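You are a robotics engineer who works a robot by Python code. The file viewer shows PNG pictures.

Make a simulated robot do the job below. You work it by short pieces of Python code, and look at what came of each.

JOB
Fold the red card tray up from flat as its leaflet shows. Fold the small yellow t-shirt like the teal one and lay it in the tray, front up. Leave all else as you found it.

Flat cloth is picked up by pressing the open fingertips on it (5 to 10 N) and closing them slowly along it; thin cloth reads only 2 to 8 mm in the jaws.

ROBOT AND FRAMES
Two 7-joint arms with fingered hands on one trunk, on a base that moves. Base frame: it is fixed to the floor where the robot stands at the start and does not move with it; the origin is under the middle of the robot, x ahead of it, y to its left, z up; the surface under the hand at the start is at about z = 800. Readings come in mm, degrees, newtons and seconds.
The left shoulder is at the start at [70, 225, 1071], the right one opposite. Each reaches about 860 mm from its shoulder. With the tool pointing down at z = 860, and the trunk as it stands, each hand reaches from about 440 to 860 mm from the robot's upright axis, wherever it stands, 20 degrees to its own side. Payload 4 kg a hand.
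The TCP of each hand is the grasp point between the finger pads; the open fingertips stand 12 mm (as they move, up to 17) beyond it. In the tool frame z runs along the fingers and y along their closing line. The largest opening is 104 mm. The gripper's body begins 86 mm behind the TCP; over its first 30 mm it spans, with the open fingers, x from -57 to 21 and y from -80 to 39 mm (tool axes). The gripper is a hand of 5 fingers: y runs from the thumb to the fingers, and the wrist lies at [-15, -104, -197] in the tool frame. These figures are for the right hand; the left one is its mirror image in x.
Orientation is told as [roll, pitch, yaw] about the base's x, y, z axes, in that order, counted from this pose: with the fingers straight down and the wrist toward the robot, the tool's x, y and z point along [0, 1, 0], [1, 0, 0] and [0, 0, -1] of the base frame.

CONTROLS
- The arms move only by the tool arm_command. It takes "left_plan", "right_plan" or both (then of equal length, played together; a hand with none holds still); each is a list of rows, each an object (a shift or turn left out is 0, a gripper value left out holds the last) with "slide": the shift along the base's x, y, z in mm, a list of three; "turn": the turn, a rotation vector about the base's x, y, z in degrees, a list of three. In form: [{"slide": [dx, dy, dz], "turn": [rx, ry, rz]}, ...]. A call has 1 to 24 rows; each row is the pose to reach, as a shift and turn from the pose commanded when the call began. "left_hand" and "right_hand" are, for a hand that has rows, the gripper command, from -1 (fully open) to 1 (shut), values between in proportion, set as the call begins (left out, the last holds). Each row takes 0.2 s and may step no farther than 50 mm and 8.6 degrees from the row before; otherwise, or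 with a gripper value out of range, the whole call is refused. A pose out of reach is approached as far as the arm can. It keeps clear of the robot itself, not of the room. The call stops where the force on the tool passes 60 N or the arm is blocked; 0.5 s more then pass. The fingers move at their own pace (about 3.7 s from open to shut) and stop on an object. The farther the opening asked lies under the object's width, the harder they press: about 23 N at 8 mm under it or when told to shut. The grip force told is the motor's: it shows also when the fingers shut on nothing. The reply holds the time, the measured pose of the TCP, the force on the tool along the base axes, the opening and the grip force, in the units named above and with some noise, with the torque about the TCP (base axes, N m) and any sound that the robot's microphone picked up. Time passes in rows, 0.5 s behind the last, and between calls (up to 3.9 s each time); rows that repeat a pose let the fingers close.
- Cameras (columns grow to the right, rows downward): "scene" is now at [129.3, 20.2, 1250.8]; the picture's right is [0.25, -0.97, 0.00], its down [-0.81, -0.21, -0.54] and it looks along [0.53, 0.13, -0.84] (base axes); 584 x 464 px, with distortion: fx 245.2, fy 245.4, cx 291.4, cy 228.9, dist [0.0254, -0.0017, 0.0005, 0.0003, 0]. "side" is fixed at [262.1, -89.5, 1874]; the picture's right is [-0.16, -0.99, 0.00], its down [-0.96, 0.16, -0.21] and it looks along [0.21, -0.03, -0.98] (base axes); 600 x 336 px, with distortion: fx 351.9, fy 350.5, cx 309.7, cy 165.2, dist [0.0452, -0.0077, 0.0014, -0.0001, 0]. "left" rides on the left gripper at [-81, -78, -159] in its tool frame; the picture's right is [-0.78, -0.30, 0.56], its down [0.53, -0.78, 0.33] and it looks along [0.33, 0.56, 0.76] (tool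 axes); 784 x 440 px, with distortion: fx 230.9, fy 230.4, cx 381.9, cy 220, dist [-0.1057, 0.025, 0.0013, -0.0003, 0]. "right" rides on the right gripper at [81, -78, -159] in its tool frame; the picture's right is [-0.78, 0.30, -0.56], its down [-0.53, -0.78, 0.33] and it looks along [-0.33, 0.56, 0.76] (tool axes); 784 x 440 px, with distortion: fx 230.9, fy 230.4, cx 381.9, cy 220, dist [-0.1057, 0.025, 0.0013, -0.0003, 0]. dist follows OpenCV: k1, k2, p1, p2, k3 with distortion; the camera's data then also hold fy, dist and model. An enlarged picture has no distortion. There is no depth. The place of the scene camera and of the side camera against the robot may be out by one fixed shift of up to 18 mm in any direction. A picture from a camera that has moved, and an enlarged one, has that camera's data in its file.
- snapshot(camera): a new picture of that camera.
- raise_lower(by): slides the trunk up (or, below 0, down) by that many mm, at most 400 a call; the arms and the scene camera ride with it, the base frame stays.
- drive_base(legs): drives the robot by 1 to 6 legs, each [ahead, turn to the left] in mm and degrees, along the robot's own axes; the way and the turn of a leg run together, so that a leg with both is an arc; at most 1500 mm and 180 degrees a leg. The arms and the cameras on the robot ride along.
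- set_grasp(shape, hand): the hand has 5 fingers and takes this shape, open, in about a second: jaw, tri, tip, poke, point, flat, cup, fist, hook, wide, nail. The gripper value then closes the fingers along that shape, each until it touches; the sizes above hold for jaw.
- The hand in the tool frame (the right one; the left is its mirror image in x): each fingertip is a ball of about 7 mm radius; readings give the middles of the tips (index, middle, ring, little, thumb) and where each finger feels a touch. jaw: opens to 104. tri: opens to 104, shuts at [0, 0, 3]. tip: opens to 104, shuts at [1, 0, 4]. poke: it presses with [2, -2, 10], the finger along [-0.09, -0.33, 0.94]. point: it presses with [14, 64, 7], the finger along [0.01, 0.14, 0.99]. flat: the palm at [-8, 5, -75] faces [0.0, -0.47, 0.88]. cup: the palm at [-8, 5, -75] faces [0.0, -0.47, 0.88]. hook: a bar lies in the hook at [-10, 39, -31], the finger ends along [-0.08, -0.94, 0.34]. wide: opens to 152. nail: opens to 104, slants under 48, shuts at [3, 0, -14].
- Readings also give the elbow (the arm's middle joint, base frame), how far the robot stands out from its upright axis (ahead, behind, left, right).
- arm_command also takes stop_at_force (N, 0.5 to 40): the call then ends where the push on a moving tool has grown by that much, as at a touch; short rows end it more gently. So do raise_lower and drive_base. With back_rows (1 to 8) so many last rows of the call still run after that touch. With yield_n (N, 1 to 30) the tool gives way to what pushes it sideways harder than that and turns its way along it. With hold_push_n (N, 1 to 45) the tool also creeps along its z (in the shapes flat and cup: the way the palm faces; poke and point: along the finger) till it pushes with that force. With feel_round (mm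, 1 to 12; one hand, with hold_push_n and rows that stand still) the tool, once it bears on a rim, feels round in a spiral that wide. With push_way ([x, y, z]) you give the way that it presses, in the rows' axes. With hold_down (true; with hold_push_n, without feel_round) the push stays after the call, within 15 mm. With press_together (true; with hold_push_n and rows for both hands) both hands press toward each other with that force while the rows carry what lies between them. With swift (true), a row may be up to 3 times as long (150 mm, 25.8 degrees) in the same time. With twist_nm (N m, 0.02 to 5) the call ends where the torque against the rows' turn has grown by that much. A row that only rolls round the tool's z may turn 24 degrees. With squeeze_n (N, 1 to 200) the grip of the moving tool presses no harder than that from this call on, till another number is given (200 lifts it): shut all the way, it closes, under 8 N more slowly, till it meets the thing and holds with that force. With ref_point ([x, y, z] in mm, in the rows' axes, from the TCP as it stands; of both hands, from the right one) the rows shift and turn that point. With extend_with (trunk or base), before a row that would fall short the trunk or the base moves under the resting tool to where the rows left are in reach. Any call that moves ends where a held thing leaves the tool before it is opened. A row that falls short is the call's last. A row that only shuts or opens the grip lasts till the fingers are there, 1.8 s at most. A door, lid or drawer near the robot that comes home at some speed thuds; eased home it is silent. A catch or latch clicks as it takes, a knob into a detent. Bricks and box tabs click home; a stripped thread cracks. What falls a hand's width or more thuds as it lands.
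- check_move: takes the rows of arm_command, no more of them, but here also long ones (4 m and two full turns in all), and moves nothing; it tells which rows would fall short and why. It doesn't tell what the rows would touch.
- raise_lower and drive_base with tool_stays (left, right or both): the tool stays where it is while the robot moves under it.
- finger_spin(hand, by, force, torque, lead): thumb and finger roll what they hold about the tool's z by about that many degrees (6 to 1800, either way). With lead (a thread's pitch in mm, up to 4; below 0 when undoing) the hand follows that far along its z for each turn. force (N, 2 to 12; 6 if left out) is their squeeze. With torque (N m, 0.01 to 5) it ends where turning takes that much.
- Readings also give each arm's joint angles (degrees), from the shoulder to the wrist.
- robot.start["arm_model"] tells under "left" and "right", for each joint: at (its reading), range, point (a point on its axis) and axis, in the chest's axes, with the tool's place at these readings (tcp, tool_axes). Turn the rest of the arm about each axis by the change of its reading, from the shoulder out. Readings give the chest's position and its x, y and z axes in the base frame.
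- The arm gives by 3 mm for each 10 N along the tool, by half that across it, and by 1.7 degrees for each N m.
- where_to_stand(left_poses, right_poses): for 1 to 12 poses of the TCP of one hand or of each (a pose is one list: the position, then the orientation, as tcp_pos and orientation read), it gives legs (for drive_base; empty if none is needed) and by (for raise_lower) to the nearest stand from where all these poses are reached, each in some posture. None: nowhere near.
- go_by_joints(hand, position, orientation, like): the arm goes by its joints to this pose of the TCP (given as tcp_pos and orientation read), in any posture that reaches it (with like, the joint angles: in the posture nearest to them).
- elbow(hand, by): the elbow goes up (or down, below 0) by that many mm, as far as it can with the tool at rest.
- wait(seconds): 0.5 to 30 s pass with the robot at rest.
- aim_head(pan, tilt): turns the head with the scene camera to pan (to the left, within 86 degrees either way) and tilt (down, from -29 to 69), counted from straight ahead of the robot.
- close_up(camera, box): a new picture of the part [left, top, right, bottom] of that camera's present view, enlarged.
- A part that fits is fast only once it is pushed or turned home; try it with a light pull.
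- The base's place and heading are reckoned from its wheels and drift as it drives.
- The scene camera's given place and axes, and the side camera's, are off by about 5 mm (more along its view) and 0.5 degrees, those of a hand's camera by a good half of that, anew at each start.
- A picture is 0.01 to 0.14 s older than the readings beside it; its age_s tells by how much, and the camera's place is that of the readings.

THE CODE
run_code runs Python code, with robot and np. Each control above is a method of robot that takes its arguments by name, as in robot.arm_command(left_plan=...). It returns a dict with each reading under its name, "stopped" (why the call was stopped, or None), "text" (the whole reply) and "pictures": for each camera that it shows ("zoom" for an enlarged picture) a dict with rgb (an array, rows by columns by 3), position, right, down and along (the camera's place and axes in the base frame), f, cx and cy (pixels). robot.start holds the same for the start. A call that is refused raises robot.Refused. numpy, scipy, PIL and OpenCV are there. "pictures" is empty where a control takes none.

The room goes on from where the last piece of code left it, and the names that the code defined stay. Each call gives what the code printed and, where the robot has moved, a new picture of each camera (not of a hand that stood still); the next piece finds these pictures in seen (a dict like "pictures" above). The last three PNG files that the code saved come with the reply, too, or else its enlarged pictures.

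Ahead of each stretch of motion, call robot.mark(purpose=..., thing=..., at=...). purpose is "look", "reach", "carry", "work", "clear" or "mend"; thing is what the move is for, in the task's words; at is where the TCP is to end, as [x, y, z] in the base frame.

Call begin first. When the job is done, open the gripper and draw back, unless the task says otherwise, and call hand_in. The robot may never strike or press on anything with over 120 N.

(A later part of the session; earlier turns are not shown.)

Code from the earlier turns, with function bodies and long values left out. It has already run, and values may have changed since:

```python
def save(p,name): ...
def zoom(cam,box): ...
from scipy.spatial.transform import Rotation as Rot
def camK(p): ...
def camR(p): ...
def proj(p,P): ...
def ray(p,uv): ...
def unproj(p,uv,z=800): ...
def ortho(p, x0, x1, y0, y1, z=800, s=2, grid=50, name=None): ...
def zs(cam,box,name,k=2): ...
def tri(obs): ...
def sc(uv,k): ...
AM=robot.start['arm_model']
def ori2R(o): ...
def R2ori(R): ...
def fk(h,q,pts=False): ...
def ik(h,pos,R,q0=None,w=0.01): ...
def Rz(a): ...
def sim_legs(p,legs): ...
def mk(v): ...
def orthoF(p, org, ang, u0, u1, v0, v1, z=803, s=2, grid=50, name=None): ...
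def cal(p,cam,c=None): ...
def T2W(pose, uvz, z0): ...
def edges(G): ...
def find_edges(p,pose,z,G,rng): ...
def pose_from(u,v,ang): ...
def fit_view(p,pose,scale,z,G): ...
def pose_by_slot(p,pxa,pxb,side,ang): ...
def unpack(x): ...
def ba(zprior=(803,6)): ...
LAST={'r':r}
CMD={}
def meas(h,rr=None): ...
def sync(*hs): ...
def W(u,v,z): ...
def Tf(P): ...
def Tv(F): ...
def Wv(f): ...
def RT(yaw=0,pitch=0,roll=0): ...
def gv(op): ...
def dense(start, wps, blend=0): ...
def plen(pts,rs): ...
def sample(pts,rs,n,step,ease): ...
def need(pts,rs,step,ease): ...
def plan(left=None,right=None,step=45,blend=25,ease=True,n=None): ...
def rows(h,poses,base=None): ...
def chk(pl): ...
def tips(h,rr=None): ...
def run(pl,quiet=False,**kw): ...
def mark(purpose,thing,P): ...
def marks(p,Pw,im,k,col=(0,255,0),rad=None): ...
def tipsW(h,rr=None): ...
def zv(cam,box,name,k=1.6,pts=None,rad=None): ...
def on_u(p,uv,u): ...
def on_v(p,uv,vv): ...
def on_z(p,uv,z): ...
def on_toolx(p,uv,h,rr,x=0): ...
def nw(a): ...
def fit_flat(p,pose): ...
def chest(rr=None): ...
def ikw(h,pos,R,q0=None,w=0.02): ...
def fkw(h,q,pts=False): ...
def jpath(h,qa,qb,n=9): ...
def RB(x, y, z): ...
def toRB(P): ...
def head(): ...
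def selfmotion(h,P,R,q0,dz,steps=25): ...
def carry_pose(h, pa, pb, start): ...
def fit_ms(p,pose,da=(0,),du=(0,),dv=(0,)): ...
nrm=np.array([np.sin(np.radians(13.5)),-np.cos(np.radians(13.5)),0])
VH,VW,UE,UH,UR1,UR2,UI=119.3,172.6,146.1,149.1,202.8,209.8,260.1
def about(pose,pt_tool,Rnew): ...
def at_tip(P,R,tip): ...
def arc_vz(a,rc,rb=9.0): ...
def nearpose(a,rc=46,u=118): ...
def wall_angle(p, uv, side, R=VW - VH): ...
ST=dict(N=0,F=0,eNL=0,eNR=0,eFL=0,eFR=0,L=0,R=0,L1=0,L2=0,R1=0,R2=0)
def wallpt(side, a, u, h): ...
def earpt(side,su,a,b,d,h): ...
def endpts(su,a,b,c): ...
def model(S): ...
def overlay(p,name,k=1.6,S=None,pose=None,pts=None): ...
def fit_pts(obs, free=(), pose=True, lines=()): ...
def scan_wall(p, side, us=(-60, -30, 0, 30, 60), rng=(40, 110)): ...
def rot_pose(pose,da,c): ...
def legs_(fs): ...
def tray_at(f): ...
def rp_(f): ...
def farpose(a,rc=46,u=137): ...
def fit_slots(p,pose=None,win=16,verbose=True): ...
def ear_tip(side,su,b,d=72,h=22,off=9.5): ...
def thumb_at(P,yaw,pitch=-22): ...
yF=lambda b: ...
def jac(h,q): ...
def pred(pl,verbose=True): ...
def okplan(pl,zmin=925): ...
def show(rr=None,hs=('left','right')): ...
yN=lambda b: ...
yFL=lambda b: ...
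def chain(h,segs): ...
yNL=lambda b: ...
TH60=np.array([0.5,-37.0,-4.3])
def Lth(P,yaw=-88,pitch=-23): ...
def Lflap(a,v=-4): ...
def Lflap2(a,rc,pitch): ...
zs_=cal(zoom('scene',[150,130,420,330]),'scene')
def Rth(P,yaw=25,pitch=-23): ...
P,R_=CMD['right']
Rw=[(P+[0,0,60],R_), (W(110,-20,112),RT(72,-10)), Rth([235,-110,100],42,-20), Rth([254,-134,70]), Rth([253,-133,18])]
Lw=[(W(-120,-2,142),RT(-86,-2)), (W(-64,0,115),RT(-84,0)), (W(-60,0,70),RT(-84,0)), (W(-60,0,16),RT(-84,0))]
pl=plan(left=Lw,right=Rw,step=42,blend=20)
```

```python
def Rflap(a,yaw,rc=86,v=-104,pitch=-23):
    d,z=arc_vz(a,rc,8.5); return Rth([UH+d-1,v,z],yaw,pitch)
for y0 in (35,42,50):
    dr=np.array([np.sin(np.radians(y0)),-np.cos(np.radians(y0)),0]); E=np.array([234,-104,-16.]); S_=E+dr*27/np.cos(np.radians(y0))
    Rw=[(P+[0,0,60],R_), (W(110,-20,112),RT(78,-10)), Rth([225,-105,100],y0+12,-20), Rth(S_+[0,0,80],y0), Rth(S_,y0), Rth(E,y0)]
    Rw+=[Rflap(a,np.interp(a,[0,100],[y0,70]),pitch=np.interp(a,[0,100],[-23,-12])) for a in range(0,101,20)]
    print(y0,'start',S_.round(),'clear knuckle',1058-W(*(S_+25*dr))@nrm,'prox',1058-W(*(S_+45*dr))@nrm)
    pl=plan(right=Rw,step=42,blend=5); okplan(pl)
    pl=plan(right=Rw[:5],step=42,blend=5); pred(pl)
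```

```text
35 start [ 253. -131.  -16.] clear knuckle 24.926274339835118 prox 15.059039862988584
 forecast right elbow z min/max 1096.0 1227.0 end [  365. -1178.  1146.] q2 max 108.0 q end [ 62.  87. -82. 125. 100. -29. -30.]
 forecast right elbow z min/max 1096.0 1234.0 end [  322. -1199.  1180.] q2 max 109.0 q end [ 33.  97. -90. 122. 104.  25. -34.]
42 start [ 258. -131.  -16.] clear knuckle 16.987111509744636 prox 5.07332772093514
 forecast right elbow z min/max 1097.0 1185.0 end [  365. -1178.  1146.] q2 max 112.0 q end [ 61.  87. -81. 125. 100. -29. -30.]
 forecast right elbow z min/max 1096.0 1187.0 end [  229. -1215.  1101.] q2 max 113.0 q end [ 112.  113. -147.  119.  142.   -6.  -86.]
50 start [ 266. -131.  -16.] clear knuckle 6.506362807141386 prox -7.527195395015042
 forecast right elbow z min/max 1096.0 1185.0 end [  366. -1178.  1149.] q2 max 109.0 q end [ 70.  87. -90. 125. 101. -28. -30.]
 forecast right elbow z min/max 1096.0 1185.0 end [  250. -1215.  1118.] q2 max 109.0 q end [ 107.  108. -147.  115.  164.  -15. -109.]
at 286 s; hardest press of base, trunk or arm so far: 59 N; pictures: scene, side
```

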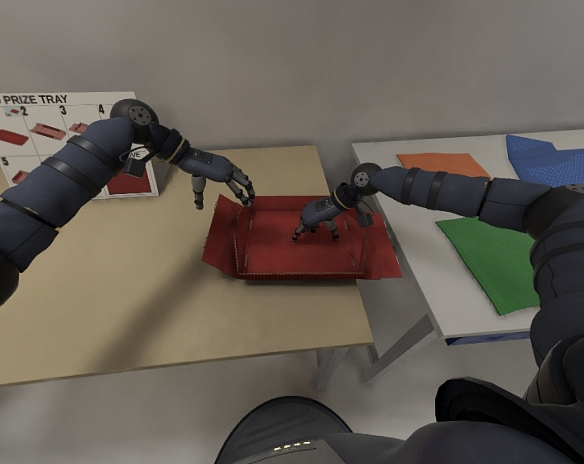

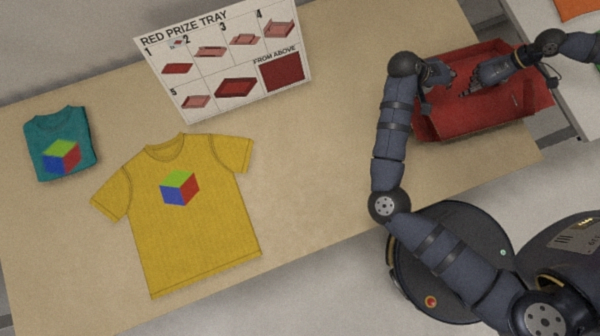

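```python
def q_elbow(h,dz,q=None):
    c,A=chest(); q=np.array(LAST['r'][h+'_joint angles'] if q is None else q,float); T0,R0x,_,Pp=jac(h,q); z0=Pp[3][2]
    for it in range(400):
        T,RT_,J,Pp=jac(h,q); e=np.r_[T0-T,Rot.from_matrix(R0x@RT_.T).as_rotvec()*200]
        n=np.linalg.svd(J)[2][-1]; g=(jac(h,q+np.degrees(n*1e-3))[3][3][2]-Pp[3][2])/1e-3
        err=z0+dz-Pp[3][2]
        if abs(err)<1 and np.linalg.norm(e)<.3: break
        q=q+np.degrees(np.linalg.pinv(J)@e+n*np.clip(err/g,-.01,.01))
    return q
def pred_q(h,ps,q,every=0):
    c,A=chest(); rg=np.array(AM[h]['range'],float); el=[];Q=[]
    for P,R in ps:
        for it in range(8):
            T,RT_,J,Pp=jac(h,q); e=np.r_[A.T@(P-c)-T,Rot.from_matrix(A.T@R@RT_.T).as_rotvec()*200]
            e*=min(1,20/max(np.linalg.norm(e),1e-6)); q=np.clip(q+np.degrees(J.T@np.linalg.solve(J@J.T+25*np.eye(6),e)),rg[:,0],rg[:,1])
        el.append(c+A@jac(h,q)[3][3]); Q.append(q.copy())
    el=np.array(el); Q=np.array(Q)
    print('  elbow z',el[:,2].min().round(),el[:,2].max().round(),'q min',Q.min(0).round(),'q max',Q.max(0).round(),'max step',abs(np.diff(Q,axis=0)).max().round())
    if every:
        for a,b in zip(el[::every],Q[::every]): print('   ',a.round(),b.round())
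    return Q
for dz in (-60,-100,-130):
  q0=q_elbow('right',dz); print(dz,q0.round())
  for y0 in (25,35):
    dr=np.array([np.sin(np.radians(y0)),-np.cos(np.radians(y0)),0]); E=np.array([236,-104,-16.]); S_=E+dr*27/np.cos(np.radians(y0))
    Rw=[(P+[0,0,60],R_), (W(110,-20,112),RT(78,-10)), Rth([225,-105,100],y0+12,-20), Rth(S_+[0,0,80],y0), Rth(S_,y0), Rth(E,y0)]
    Rw+=[Rflap(a,np.interp(a,[0,100],[y0,70]),pitch=np.interp(a,[0,100],[-23,-12])) for a in range(0,101,20)]
    pl=plan(right=Rw,step=42,blend=5); pred_q('right',pl['right'],q0)
```

```text
-60 [ 49.  52. -59.  92.  93. -60. -49.]
  elbow z 1036.0 1311.0 q min [ -35.   53. -147.   93.  -15.  -65.  -47.] q max [118. 127.  -6. 135. 108.  15.  79.] max step 53.0
  elbow z 1036.0 1220.0 q min [  -1.   53. -130.   93.   94.  -65.  -64.] q max [ 79. 109. -18. 131. 135.  18. -28.] max step 39.0
-100 [ 39.  47. -43.  92.  85. -69. -49.]
  elbow z 995.0 1295.0 q min [-40.  47. -52.  93.  86. -74. -49.] q max [ 43. 116.  14. 135. 129.  40. -29.] max step 30.0
  elbow z 995.0 1242.0 q min [ -35.   47. -147.   93.   86.  -74.  -79.] q max [108. 110.   4. 131. 150.   9. -38.] max step 46.0
-130 [ 33.  41. -32.  92.  79. -76. -50.]
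  elbow z 925.0 1023.0 q min [-41.  30. -31.  93.  52. -81. -48.] q max [ 37.  65.  36. 135.  92. -36.  -9.] max step 15.0
  elbow z 934.0 1021.0 q min [-42.  33. -31.  93.  71. -82. -48.] q max [ 37.  64.  38. 131.  93. -39. -24.] max step 18.0
at 286 s; hardest press of base, trunk or arm so far: 59 N; pictures: none, as the robot has not moved
```

```python
y0=32
dr=np.array([np.sin(np.radians(y0)),-np.cos(np.radians(y0)),0]); E=np.array([236,-104,-16.]); S_=E+dr*27/np.cos(np.radians(y0))
mark('reach','right end flap of the tray',Rth(S_,y0)[0])
r=robot.elbow(hand='right',by=-128); LAST['r']=r; sync('right'); show(r); print(r['right_joint angles'])
P,R_=CMD['right']
Rw=[(P+[0,0,62],R_), (W(110,-20,114),RT(78,-10)), Rth([225,-105,100],y0+12,-20), Rth(S_+[0,0,85],y0), Rth(S_+[0,0,34],y0)]
pl=plan(left=Lw,right=Rw,step=42,blend=20); print(len(pl['left']),okplan(pl))
```

```text
L tcp [-178.4   -3.3  147.4] rpy [  0.2  -4.1 -88.1] F [-0.7 -0.5  0.1] open 97.6 grip 0.0 elbow [279.0, -283.0, 1081.0] q2 16.8
R tcp [41.3  0.4  7.9] rpy [-0.3 -0.6 90. ] F [-1.1  1.2 20.3] open 89.8 grip 0.0 elbow [430.0, -1025.0, 961.0] q2 42.0
 t 288.2 stopped None {'right_touch': [[1.7, 58.8, 7.8], None, None, None, [2.3, -66.1, 6.2]]}
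[34.0, 42.0, -33.2, 91.7, 79.9, -75.4, -50.0]
 forecast left elbow z min/max 1031.0 1083.0 end [ 304. -366. 1031.] q2 max 16.0 q end [ 66.   2. -73.  56.  91. -65. -55.]
 forecast right elbow z min/max 959.0 1041.0 end [  128. -1142.   959.] q2 max 68.0 q end [-43.  35.  32. 128.  69. -38. -26.]
12 True
at 289 s; hardest press of base, trunk or arm so far: 59 N; pictures: scene, side
```

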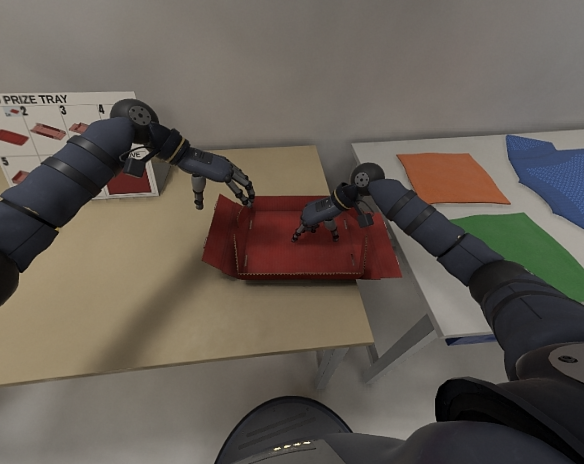

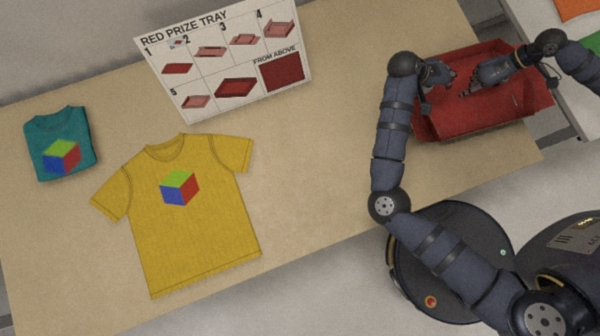

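```python
mark('reach','tray base (left hand) and right end flap (right hand)',Rw[-1][0])
r=run(pl,right_hand=gv(60)); sync('right')
if not r['stopped']:
    mark('work','hold the tray base down',W(-60,0,9))
    r=robot.arm_command(left_plan=[{'slide':[0,0,-5]}]*5,hold_push_n=22,hold_down=True); LAST['r']=r; sync('left'); show(r)
print(tips('right').round(1)[[0,4]])
zs_=cal(zoom('scene',[180,160,440,340]),'scene'); TP=fit_slots(zs_); overlay(zs_,'b.png',k=1.6)
```

```text
L tcp [-60.5  -0.4  16. ] rpy [ -0.1  -0.1 -84.3] F [-0.4  0.3 -0.9] open 97.6 grip 0.0 elbow [305.0, -362.0, 1032.0] q2 2.4
R tcp [ 236.6 -101.2   17.4] rpy [  0.5 -22.6  31.8] F [-0.6 -0.1  0.6] open 60.2 grip 0.0 elbow [124.0, -1129.0, 946.0] q2 32.5
 t 293.3 stopped None {}
L tcp [-59.    0.1   9.6] rpy [  0.7  -1.9 -84.2] F [-5.5 -1.  22.3] open 102.2 grip 0.0 elbow [303.0, -364.0, 1025.0] q2 2.3
R tcp [ 236.1 -103.1   18.2] rpy [  0.4 -22.7  31.8] F [0.  0.  0.2] open 60.2 grip 0.1 elbow [124.0, -1129.0, 946.0] q2 32.5
 t 295.0 stopped None {'left_still pressing with': 22, 'left_touch': [None, [8.6, 60.4, 11.5], None, None, [0.3, -60.8, 7.0]]}
[[ 218.7  -76.1   36.9]
 [ 256.  -134.6    8.7]]
slots 4 shift [0.2 0.3] 0.0 res 0.2
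at 295 s; hardest press of base, trunk or arm so far: 59 N; pictures: scene, right, left, side, b.png
```

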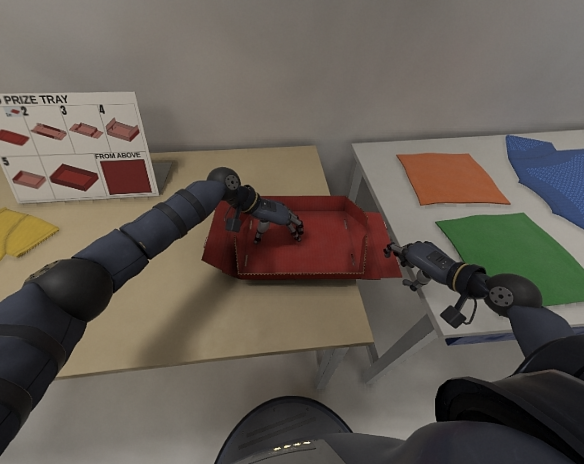

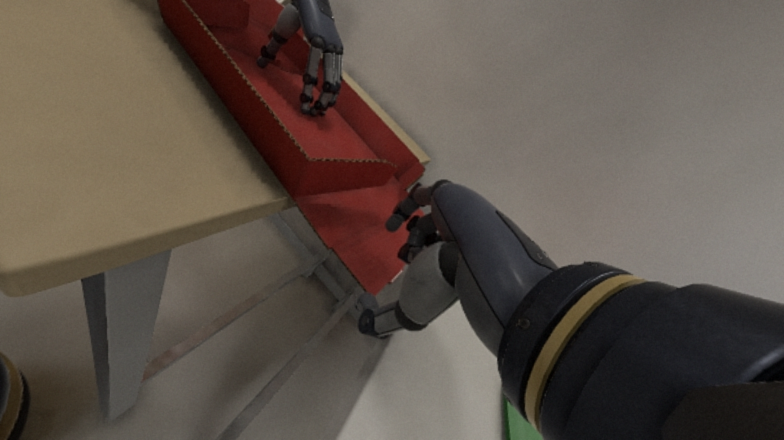

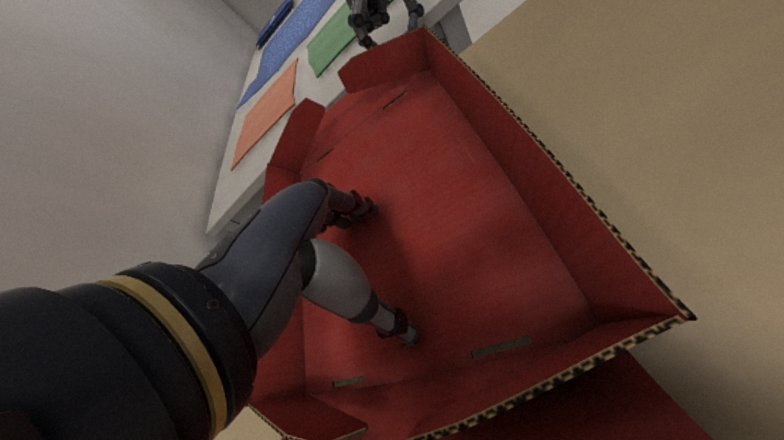

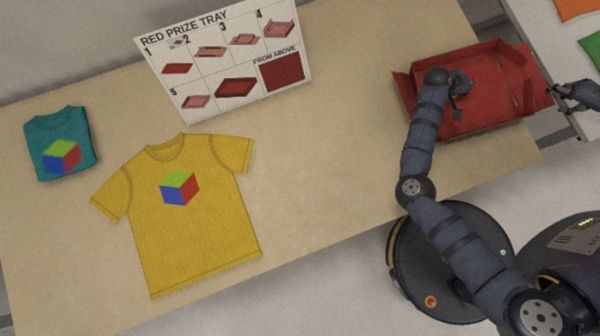

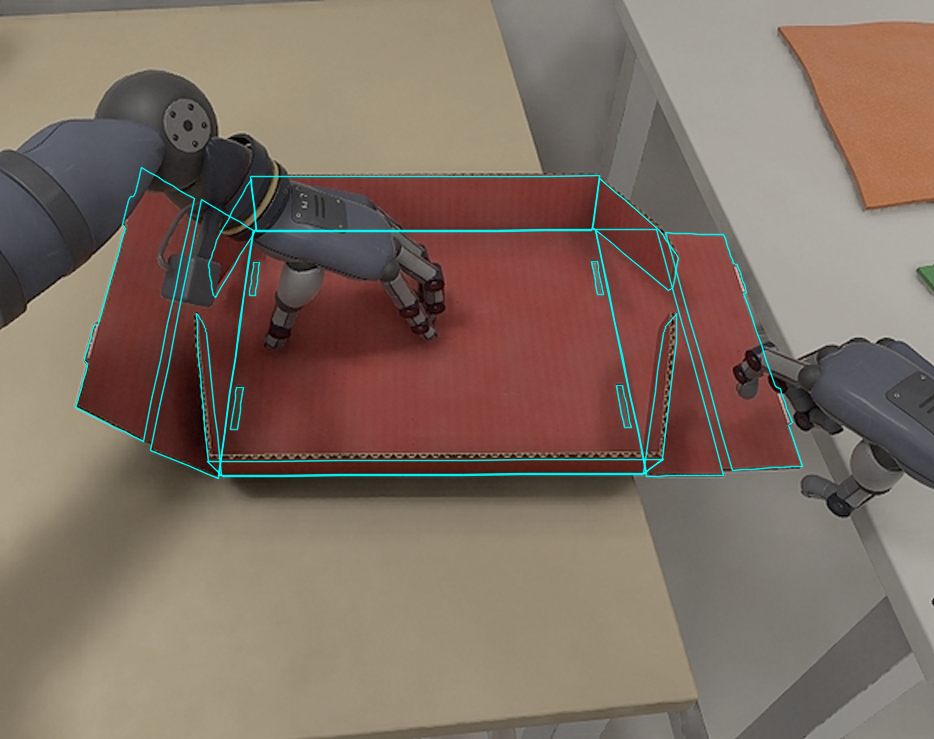

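```python
pl=chain('right',[([Rth(S_,y0)],dict(step=14,ease=False)),([Rth(E,y0)],dict(step=12,ease=False))])
mark('reach','under the right end flap',pl['right'][-1][0])
okplan(pl,900); r=run(pl,stop_at_force=9); print(tips('right').round(1)[[0,4]])
zr_=zv('right',[260,140,540,360],'a.png',k=1.3)
plF=plan(right=[Rflap(a,np.interp(a,[0,100],[y0,68]),rc=87,pitch=np.interp(a,[0,100],[-23,-12])) for a in range(0,101,5)],step=16,blend=3); print(len(plF['right'])); okplan(plF,900)
```

```text
forecast right elbow z min/max 923.0 943.0 end [  150. -1114.   923.] q2 max 32.0 q end [-33.  32.  24. 121.  64. -39. -28.]
L tcp [-60.2  -0.2   9.6] rpy [  0.6  -1.5 -84.5] F [-6.6 -2.1 20.8] open 94.0 grip 0.1 elbow [304.0, -364.0, 1026.0] q2 2.2
R tcp [217.  -74.9  -6.7] rpy [ -0.1 -23.3  32. ] F [ 0.  -0.5  1.1] open 59.8 grip 0.0 elbow [150.0, -1114.0, 923.0] q2 32.3
 t 298.4 stopped None {'left_still pressing with': 22, 'left_touch': [None, [7.8, 61.7, 10.5], None, None, [-2.3, -64.7, 7.2]], 'right_touch': [None, None, None, None, [-7.0, -45.0, -23.8]]}
[[ 199.6  -48.1   12.3]
 [ 237.  -106.2  -16.6]]
12
 forecast right elbow z min/max 925.0 1000.0 end [  318. -1154.   999.] q2 max 60.0 q end [ -6.  60.   2. 126.  83. -58. -26.]
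at 300 s; hardest press of base, trunk or arm so far: 59 N; pictures: scene, right, left, side, a.png
```

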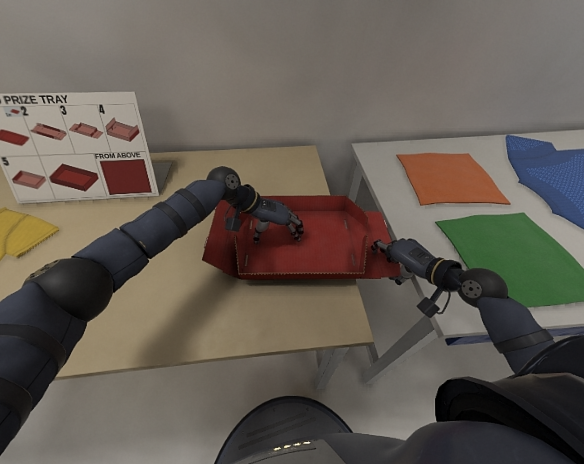

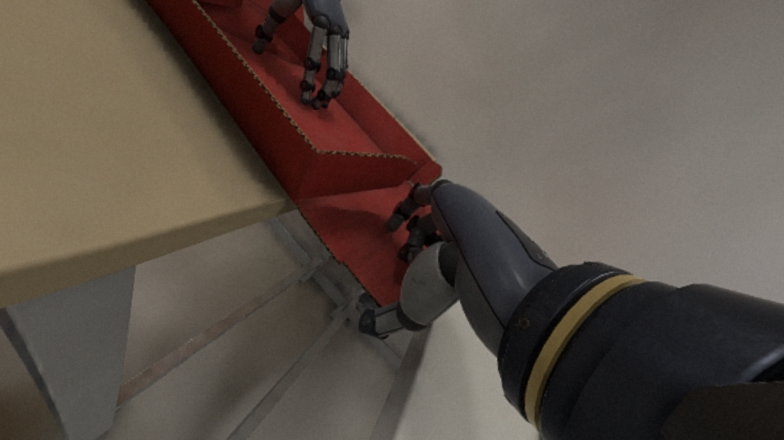

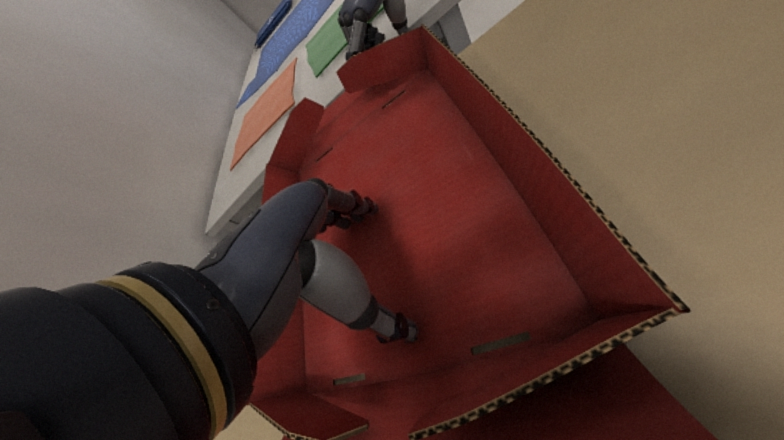

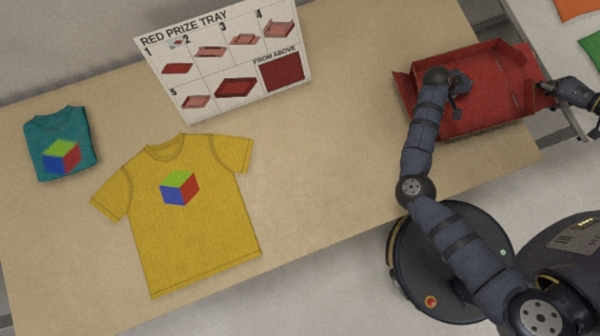

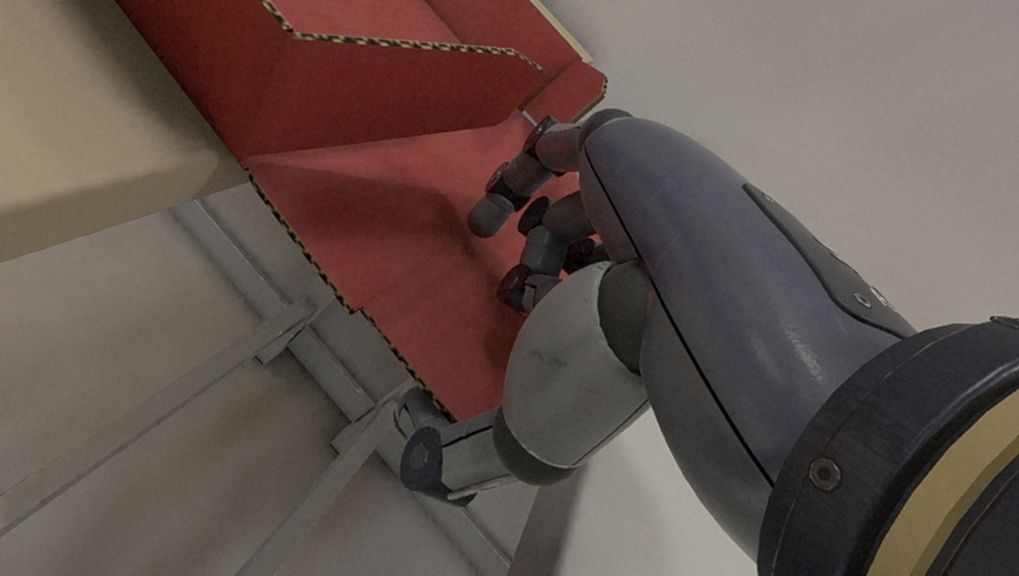

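```python
mark('work','right end wall of the tray',plF['right'][-1][0])
r=run(plF); print(tips('right').round(1)[[0,4]])
ST['R']=94; ST['R1']=5; ST['R2']=5; ST['eNR']=98; ST['eFR']=98
zs_=cal(zoom('scene',[180,160,440,340]),'scene'); overlay(zs_,'b.png',k=1.6)
zl_=zv('left',[220,0,500,190],'a.png',k=1.4)
```

```text
L tcp [-58.4   1.2   9.8] rpy [  0.7  -1.6 -84. ] F [-5.8 -0.5 21.7] open 93.7 grip 0.0 elbow [304.0, -364.0, 1026.0] q2 2.2
R tcp [108.3 -91.   88.4] rpy [ -0.2 -11.8  68.4] F [4.1 0.9 0.2] open 60.0 grip 0.1 elbow [320.0, -1153.0, 997.0] q2 60.2
 t 303.8 stopped None {'left_still pressing with': 22, 'left_touch': [None, [7.5, 61.5, 11.1], None, None, [-4.5, -65.9, 7.7]], 'right_touch': [None, None, None, None, [3.0, -33.8, -2.4]]}
[[  75.4  -78.6  100.6]
 [ 143.1 -105.1   87.1]]
at 305 s; hardest press of base, trunk or arm so far: 59 N; pictures: scene, right, side, b.png, a.png
```

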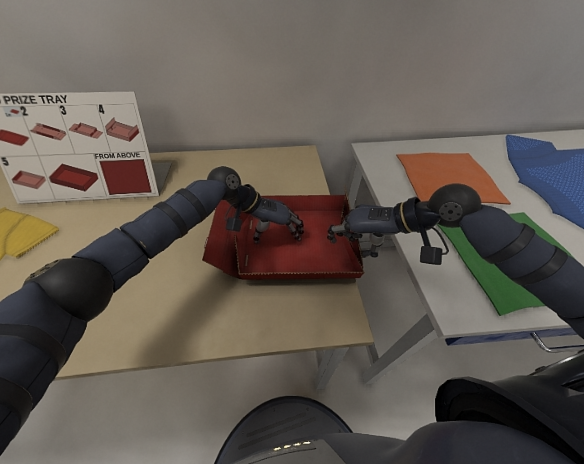

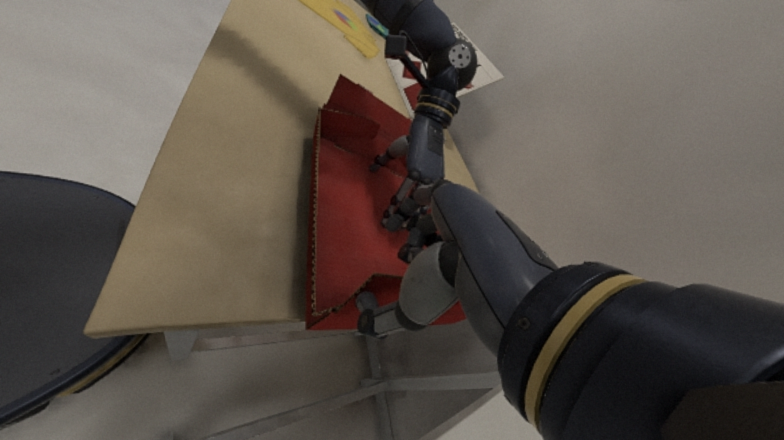

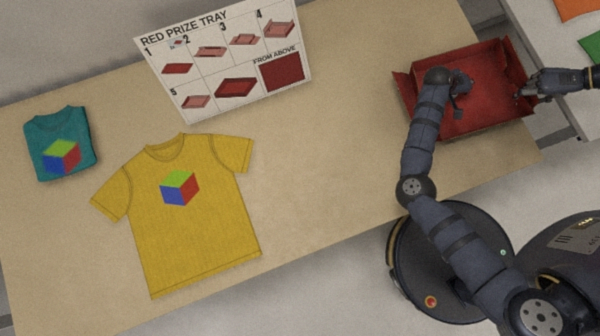

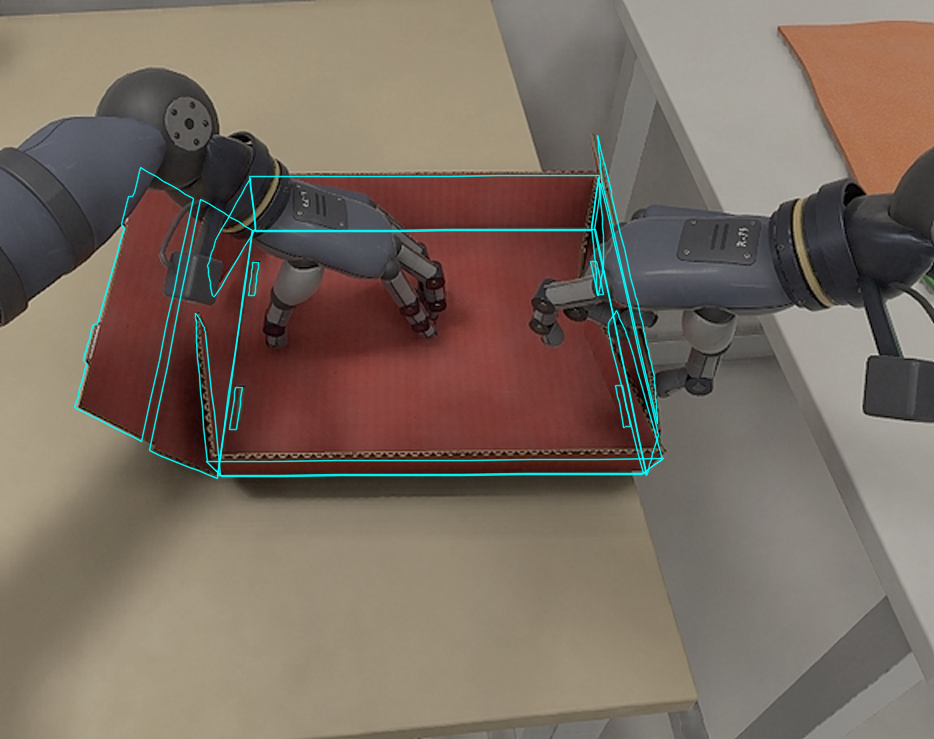

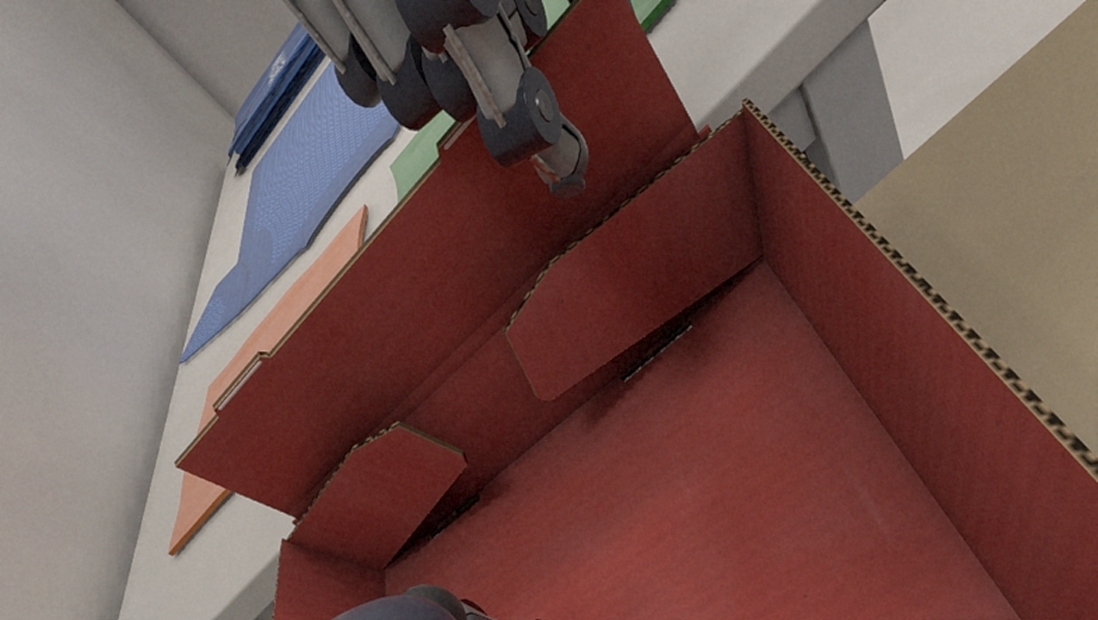

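```python
yy=lambda a: float(np.interp(a,[0,100],[50,68])); pp=lambda a: float(np.interp(a,[0,100],[-23,-12]))
Rw=[Rflap(a,yy(a),rc=rc,pitch=pp(a)) for a,rc in ((88,87),(74,87),(60,88),(48,92),(40,104),(40,126))]
Rw+=[Rth([262,-98,108],66,-16),(W(262,-62,135),RT(78,-14))]
pl=plan(right=Rw,step=27,blend=8); print(len(pl['right']))
mark('clear','right end wall of the tray',pl['right'][-1][0])
if okplan(pl,900):
    r=run(pl,quiet=True); print(r['stopped'])
    if not r['stopped']:
        r=robot.set_grasp(shape='jaw',hand='right'); LAST['r']=r; show(r)
ST['R']=44; ST['R1']=1; ST['R2']=1; ST['eNR']=78; ST['eFR']=72
zs_=cal(zoom('scene',[200,130,480,330]),'scene'); TP=fit_slots(zs_); overlay(zs_,'b.png',k=1.6)
zl_=zv('left',[220,0,500,190],'a.png',k=1.4)
```

```text
9
 forecast right elbow z min/max 978.0 1043.0 end [  301. -1184.  1043.] q2 max 67.0 q end [-20.  67.  30. 103. 115. -77. -62.]
None
L tcp [-58.    1.4   9.9] rpy [  0.7  -1.7 -83.9] F [-4.5  1.9 21.5] open 94.0 grip 0.0 elbow [304.0, -365.0, 1026.0] q2 2.1
R tcp [261.6 -62.5 133.8] rpy [  0.1 -14.   78.1] F [ 0.2 -0.2 -0.4] open 94.7 grip 0.1 elbow [304.0, -1181.0, 1038.0] q2 66.1
 t 310.9 stopped None {'left_still pressing with': 22, 'left_touch': [None, [8.0, 62.3, 11.4], None, None, [-2.8, -64.9, 7.6]]}
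slots 4 shift [1.7 1.3] 0.49 res 0.5
at 313 s; hardest press of base, trunk or arm so far: 59 N; pictures: scene, right, side, b.png, a.png
```

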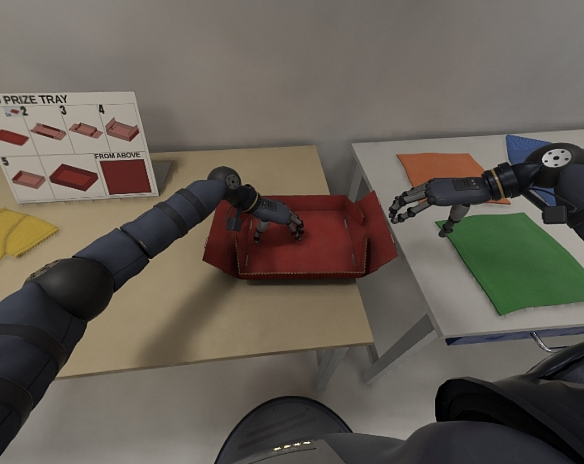

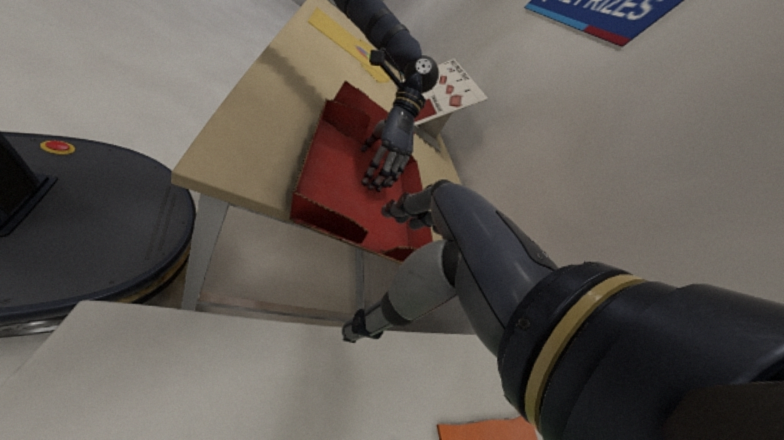

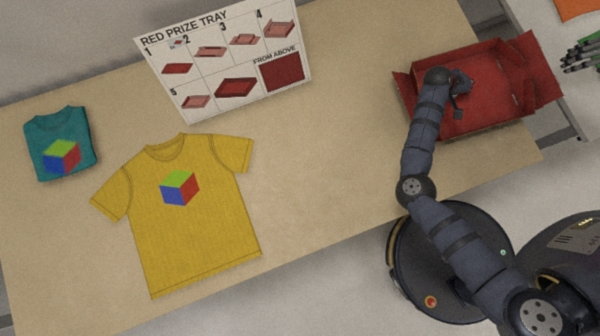

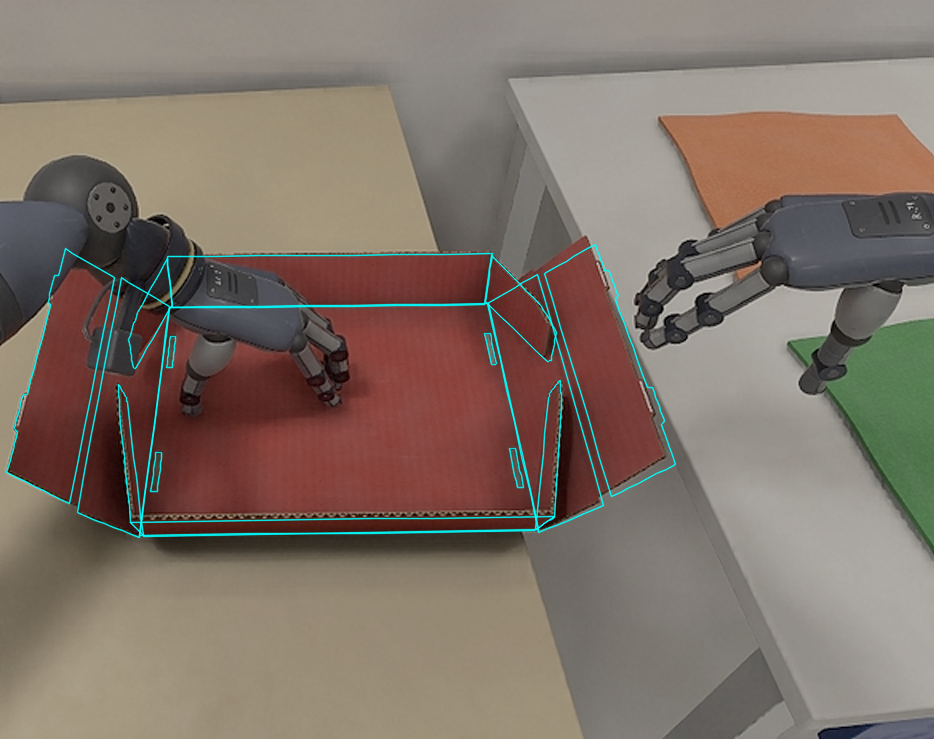

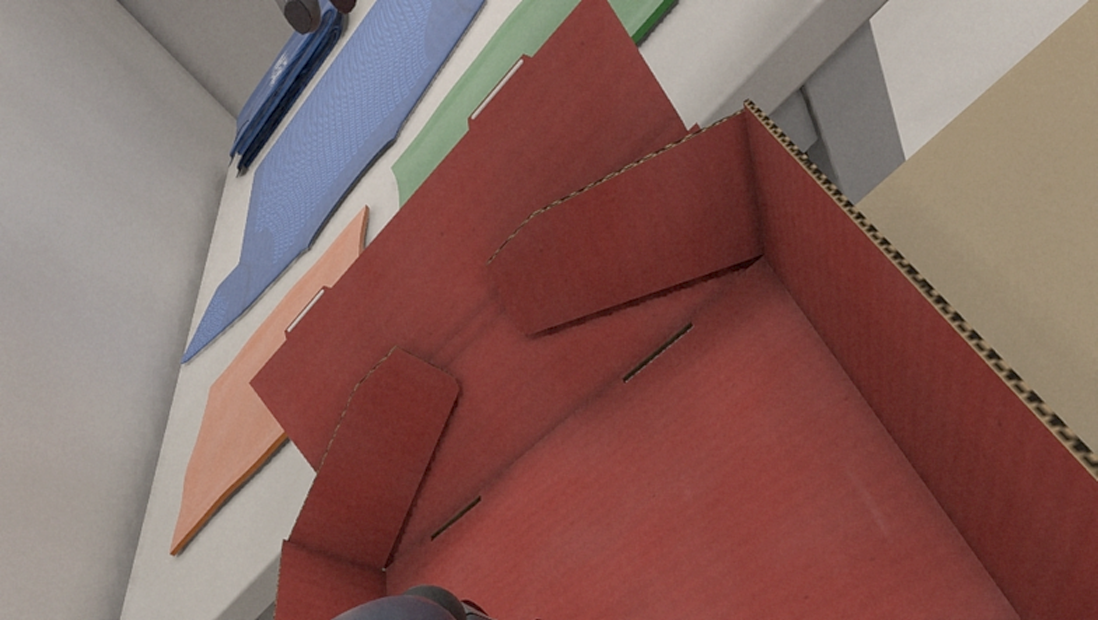

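```python
def tool_pt(p,uv,h,x):
    P,R=meas(h); o=R.T@(np.array(p['position'])-P); d=R.T@ray(p,[uv])[0]; return o+d*(x-o[0])/d[0]
for n_,uv,x in (('mcp',(775,270),12),('pip',(708,312),9),('dip',(672,329),7),('tip',(652,339),6),('thb',(865,300),0),('tmcp',(840,343),0),('tip',(825,370),0),('tt',(813,382),0)):
    print(n_,tool_pt(zs_,sc(uv,1.6),'right',x).round())
ST['R']=51
FT=np.array([-11,28.0,4.0])
def Rf(u,z,pitch,v=0,y=28.0): return at_tip(W(u,v,z),RT(90,pitch),np.array([-11,y,4.0]))
pl=chain('right',[([Rf(256,125,-22)],dict(step=40,n=7)),([Rf(247,70,-25)],dict(step=20,n=5))]); print(len(pl['right']))
mark('reach','right inner wall of the tray',pl['right'][-1][0])
if okplan(pl,900): r=run(pl,right_hand=gv(42))
print(tips('right').round(1)); print(r['right_fingertips'] if 'right_fingertips' in r else [k for k in r if 'right' in k])
zs_=cal(zoom('scene',[330,150,480,260]),'scene'); overlay(zs_,'b.png',k=1.6)
```

```text
mcp [ 12.  30. -83.]
pip [  9.  41. -36.]
dip [  7.  50. -13.]
tip [ 6. 56.  2.]
thb [  0. -37. -75.]
tmcp [ -0. -50. -39.]
tip [  0. -58. -15.]
tt [  0. -60.  -2.]
12
 forecast right elbow z min/max 1011.0 1052.0 end [  370. -1132.  1011.] q2 max 70.0 q end [ 14.  61.  -5.  69. 122. -90. -91.]
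L tcp [-59.7   0.4   9.9] rpy [  0.7  -1.6 -84.5] F [-4.4  2.  21.8] open 93.8 grip 0.0 elbow [304.0, -365.0, 1026.0] q2 2.1
R tcp [274.4 -11.3  61.3] rpy [ -0.3 -24.9  90.3] F [1.1 0.5 0.7] open 42.5 grip 0.1 elbow [372.0, -1133.0, 1011.0] q2 61.2
 t 316.7 stopped None {'left_still pressing with': 22, 'left_touch': [None, [8.0, 61.6, 11.6], None, None, [-3.5, -65.3, 6.6]]}
[[246.3 -17.9  69.7]
 [247.5  -0.5  70.5]
 [247.8  16.   72.1]
 [250.4  31.6  85.7]
 [298.8 -11.2  46. ]]
[[6.4, 29.0, 4.2], [-11.0, 28.2, 3.0], [-27.5, 28.5, 1.5], [-43.1, 31.8, -11.9], [0.0, -28.6, 3.6]]
at 318 s; hardest press of base, trunk or arm so far: 59 N; pictures: scene, right, side, b.png
```

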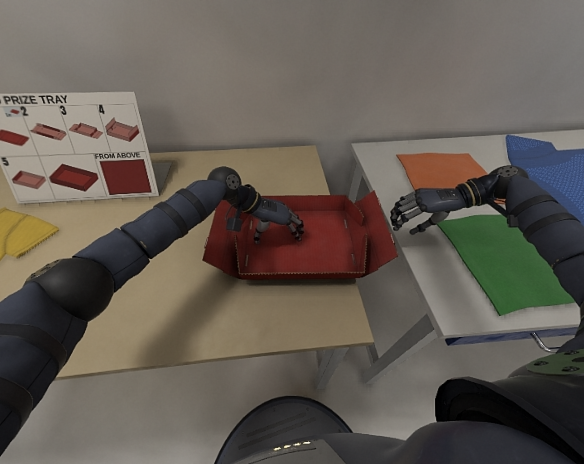

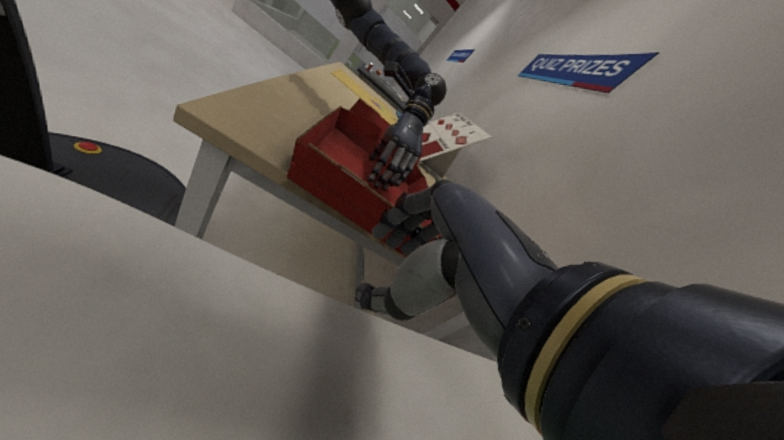

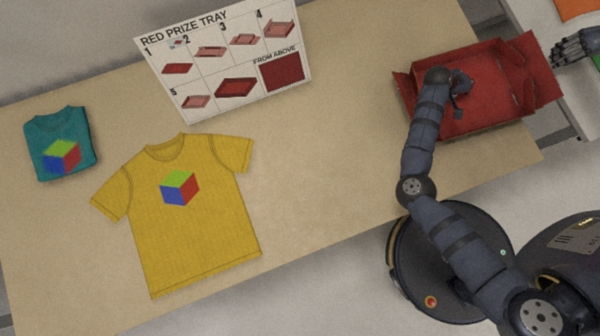

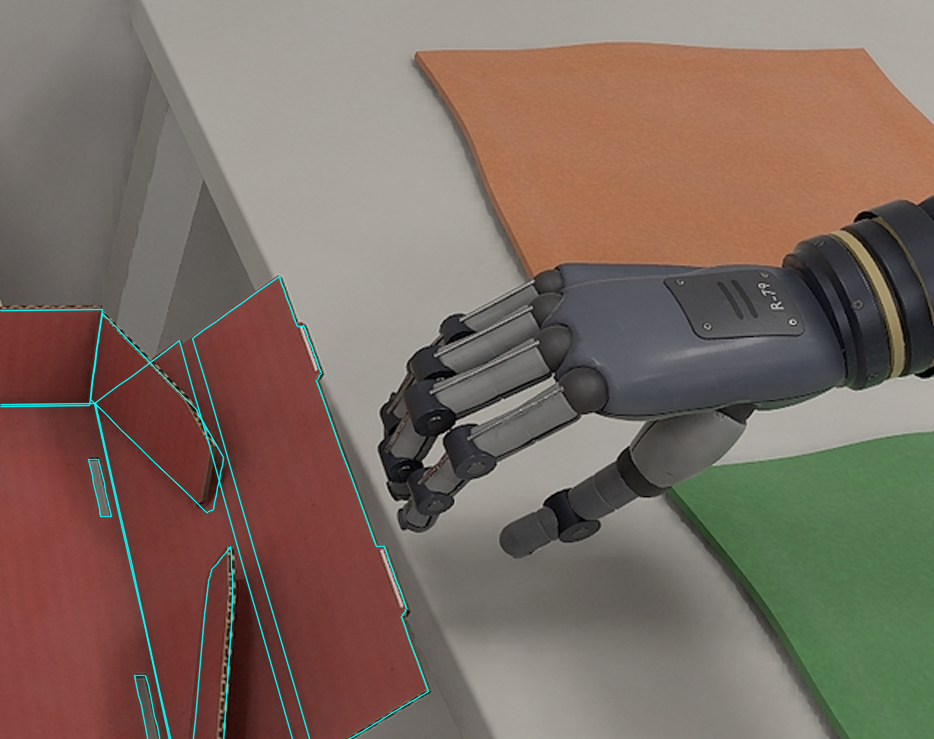

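```python
for n_,uv,x in (('i mcp',(583,390),12),('i pip',(471,451),9),('i dip',(431,492),7),('i tip',(415,515),6.4),('m mcp',(550,348),-9),('m pip',(432,407),-10),('m dip',(400,460),-11),('m tip',(400,486),-11),('th base',(700,435),0),('th mcp',(640,472),0),('th ip',(571,516),0),('th tip',(517,538),0)):
    print(n_,tool_pt(zs_,sc(uv,1.6),'right',x).round())
def inner_pt(a,b,c,s,off):
    # (x inward from the hinge, z) of a point s along the inner wall, 'off' outside its outer face's mid-plane
    D=lambda t: np.array([-np.cos(np.radians(t)),np.sin(np.radians(t))]); N=lambda t: np.array([-np.sin(np.radians(t)),-np.cos(np.radians(t))])
    return np.array([0,-1.2])+53.7*D(a)+7*D(a+b)+s*D(a+b+c)+off*N(a+b+c)
for a,b,c in ((51,0,0),(70,4,4),(92,6,6),(96,20,14),(96,50,14),(95,70,20),(92,85,25),(90,90,40),(90,90,60),(90,90,75),(90,90,90)):
    print(a,b,c,'ball',inner_pt(a,b,c,37,8.3).round(),'edge',inner_pt(a,b,c,50.3,0).round())
```

```text
i mcp [ 12.  30. -82.]
i pip [  9.  41. -38.]
i dip [  7.  35. -11.]
i tip [ 6. 30.  3.]
m mcp [ -9.  36. -81.]
m pip [-10.  53. -38.]
m dip [-11.  42.  -8.]
m tip [-11.  30.   4.]
th base [  0. -46. -75.]
th mcp [  0. -41. -50.]
th ip [  0. -37. -18.]
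th tip [  0. -27.   2.]
51 0 0 ball [-68.  70.] edge [-70.  85.]
70 4 4 ball [-36.  90.] edge [-31. 105.]
92 6 6 ball [ 4. 97.] edge [ 15. 108.]
96 20 14 ball [26. 92.] edge [41. 97.]
96 50 14 ball [43. 77.] edge [59. 73.]
95 70 20 ball [49. 59.] edge [62. 50.]
92 85 25 ball [46. 47.] edge [56. 34.]
90 90 40 ball [41. 35.] edge [46. 20.]
90 90 60 ball [33. 25.] edge [32.  9.]
90 90 75 ball [25. 19.] edge [20.  4.]
90 90 90 ball [15. 16.] edge [7. 2.]
at 318 s; hardest press of base, trunk or arm so far: 59 N; pictures: none, as the robot has not moved
```

```python
CAPS=np.array([[28.2,3,7],[42,-10,8.5],[53,-38,9.5],[36,-81,11]],float)
def t2xz(yz,p):   # tool (y,z) -> (inward, up) for hand pitch p
    c,s=np.cos(np.radians(p)),np.sin(np.radians(p)); y,z=yz[...,0],yz[...,1]
    return np.stack([y*c-z*s,-y*s-z*c],-1)
def roll_tcp(a,b,c,p,s=37,caps=CAPS):
    th=np.radians(a+b+c); D=np.array([-np.cos(th),np.sin(th)]); N=np.array([-np.sin(th),-np.cos(th)])
    pts_=np.concatenate([np.linspace(A_,B_,8) for A_,B_ in zip(caps[:-1],caps[1:])]); q=t2xz(pts_[:,:2],p); rad=pts_[:,2]
    k=t2xz(caps[:2,:2],p); lead=-(k@N)+caps[:2,2]; w=1/(1+np.exp((lead[0]-lead[1])/2.5)); cp=(1-w)*k[0]+w*k[1]
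    P2=inner_pt(a,b,c,0,0); T=P2+s*D-cp+30*N
    for it in range(400):
        rel=T+q-P2; t=np.clip(rel@D,0,50.3); g=np.linalg.norm(rel-t[:,None]*D,axis=1)-rad-1.25
        if g.min()<0.05: break
        T=T-N*max(g.min()*0.8,0.04)
    return T,t[g.argmin()]
def roll_pose(su,xz,p,v=-11):
    return W(su*(UH-xz[0]),v,xz[1]),RT(su*90,p)
pit=lambda th: float(np.interp(th,[50,100,150,185,210,230,250,270],[-25,-22,-15,-12,-2,10,20,25]))
stg=[(49,0,0),(62,2,2),(76,5,4),(90,7,6),(96,12,10),(97,24,14),(96,40,14)]
Rw=[]
for a,b,c in stg:
    p_=pit(a+b+c); T,t=roll_tcp(a,b,c,p_); Rw.append(roll_pose(1,T,p_))
    print(a+b+c,'tcp',T.round(),'contact s',round(t),'ball',(T+t2xz(CAPS[0,:2],p_)).round(),'thumb',(T+t2xz(np.array([-28.6,3.6]),p_)).round(),'pip',(T+t2xz(CAPS[2,:2],p_)).round())
print(Tf(CMD['right'][0]).round(), Tf(Rw[0][0]).round())
pl=plan(right=Rw,step=14,blend=4); print(len(pl['right']),okplan(pl,900))
```

```text
49 tcp [-116.   30.] contact s 50 ball [-89.  39.] thumb [-140.   15.] pip [-84.  87.]
66 tcp [-92.  53.] contact s 50 ball [-66.  62.] thumb [-117.   39.] pip [-60. 110.]
85 tcp [-63.  68.] contact s 50 ball [-36.  77.] thumb [-88.  54.] pip [-29. 124.]
103 tcp [-35.  75.] contact s 39 ball [-8. 82.] thumb [-61.  61.] pip [ -0. 130.]
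118 tcp [-16.  79.] contact s 44 ball [11. 86.] thumb [-42.  66.] pip [ 21. 133.]
135 tcp [ 0. 82.] contact s 33 ball [28. 88.] thumb [-26.  70.] pip [ 40. 134.]
150 tcp [10. 78.] contact s 36 ball [38. 82.] thumb [-17.  67.] pip [ 51. 128.]
[274. -11.  62.] [265. -11.  30.]
 forecast right elbow z min/max 998.0 1008.0 end [  393. -1108.  1002.] q2 max 61.0 q end [ 23.  57. -17.  92. 107. -76. -66.]
14 True
at 320 s; hardest press of base, trunk or arm so far: 59 N; pictures: scene, side
```

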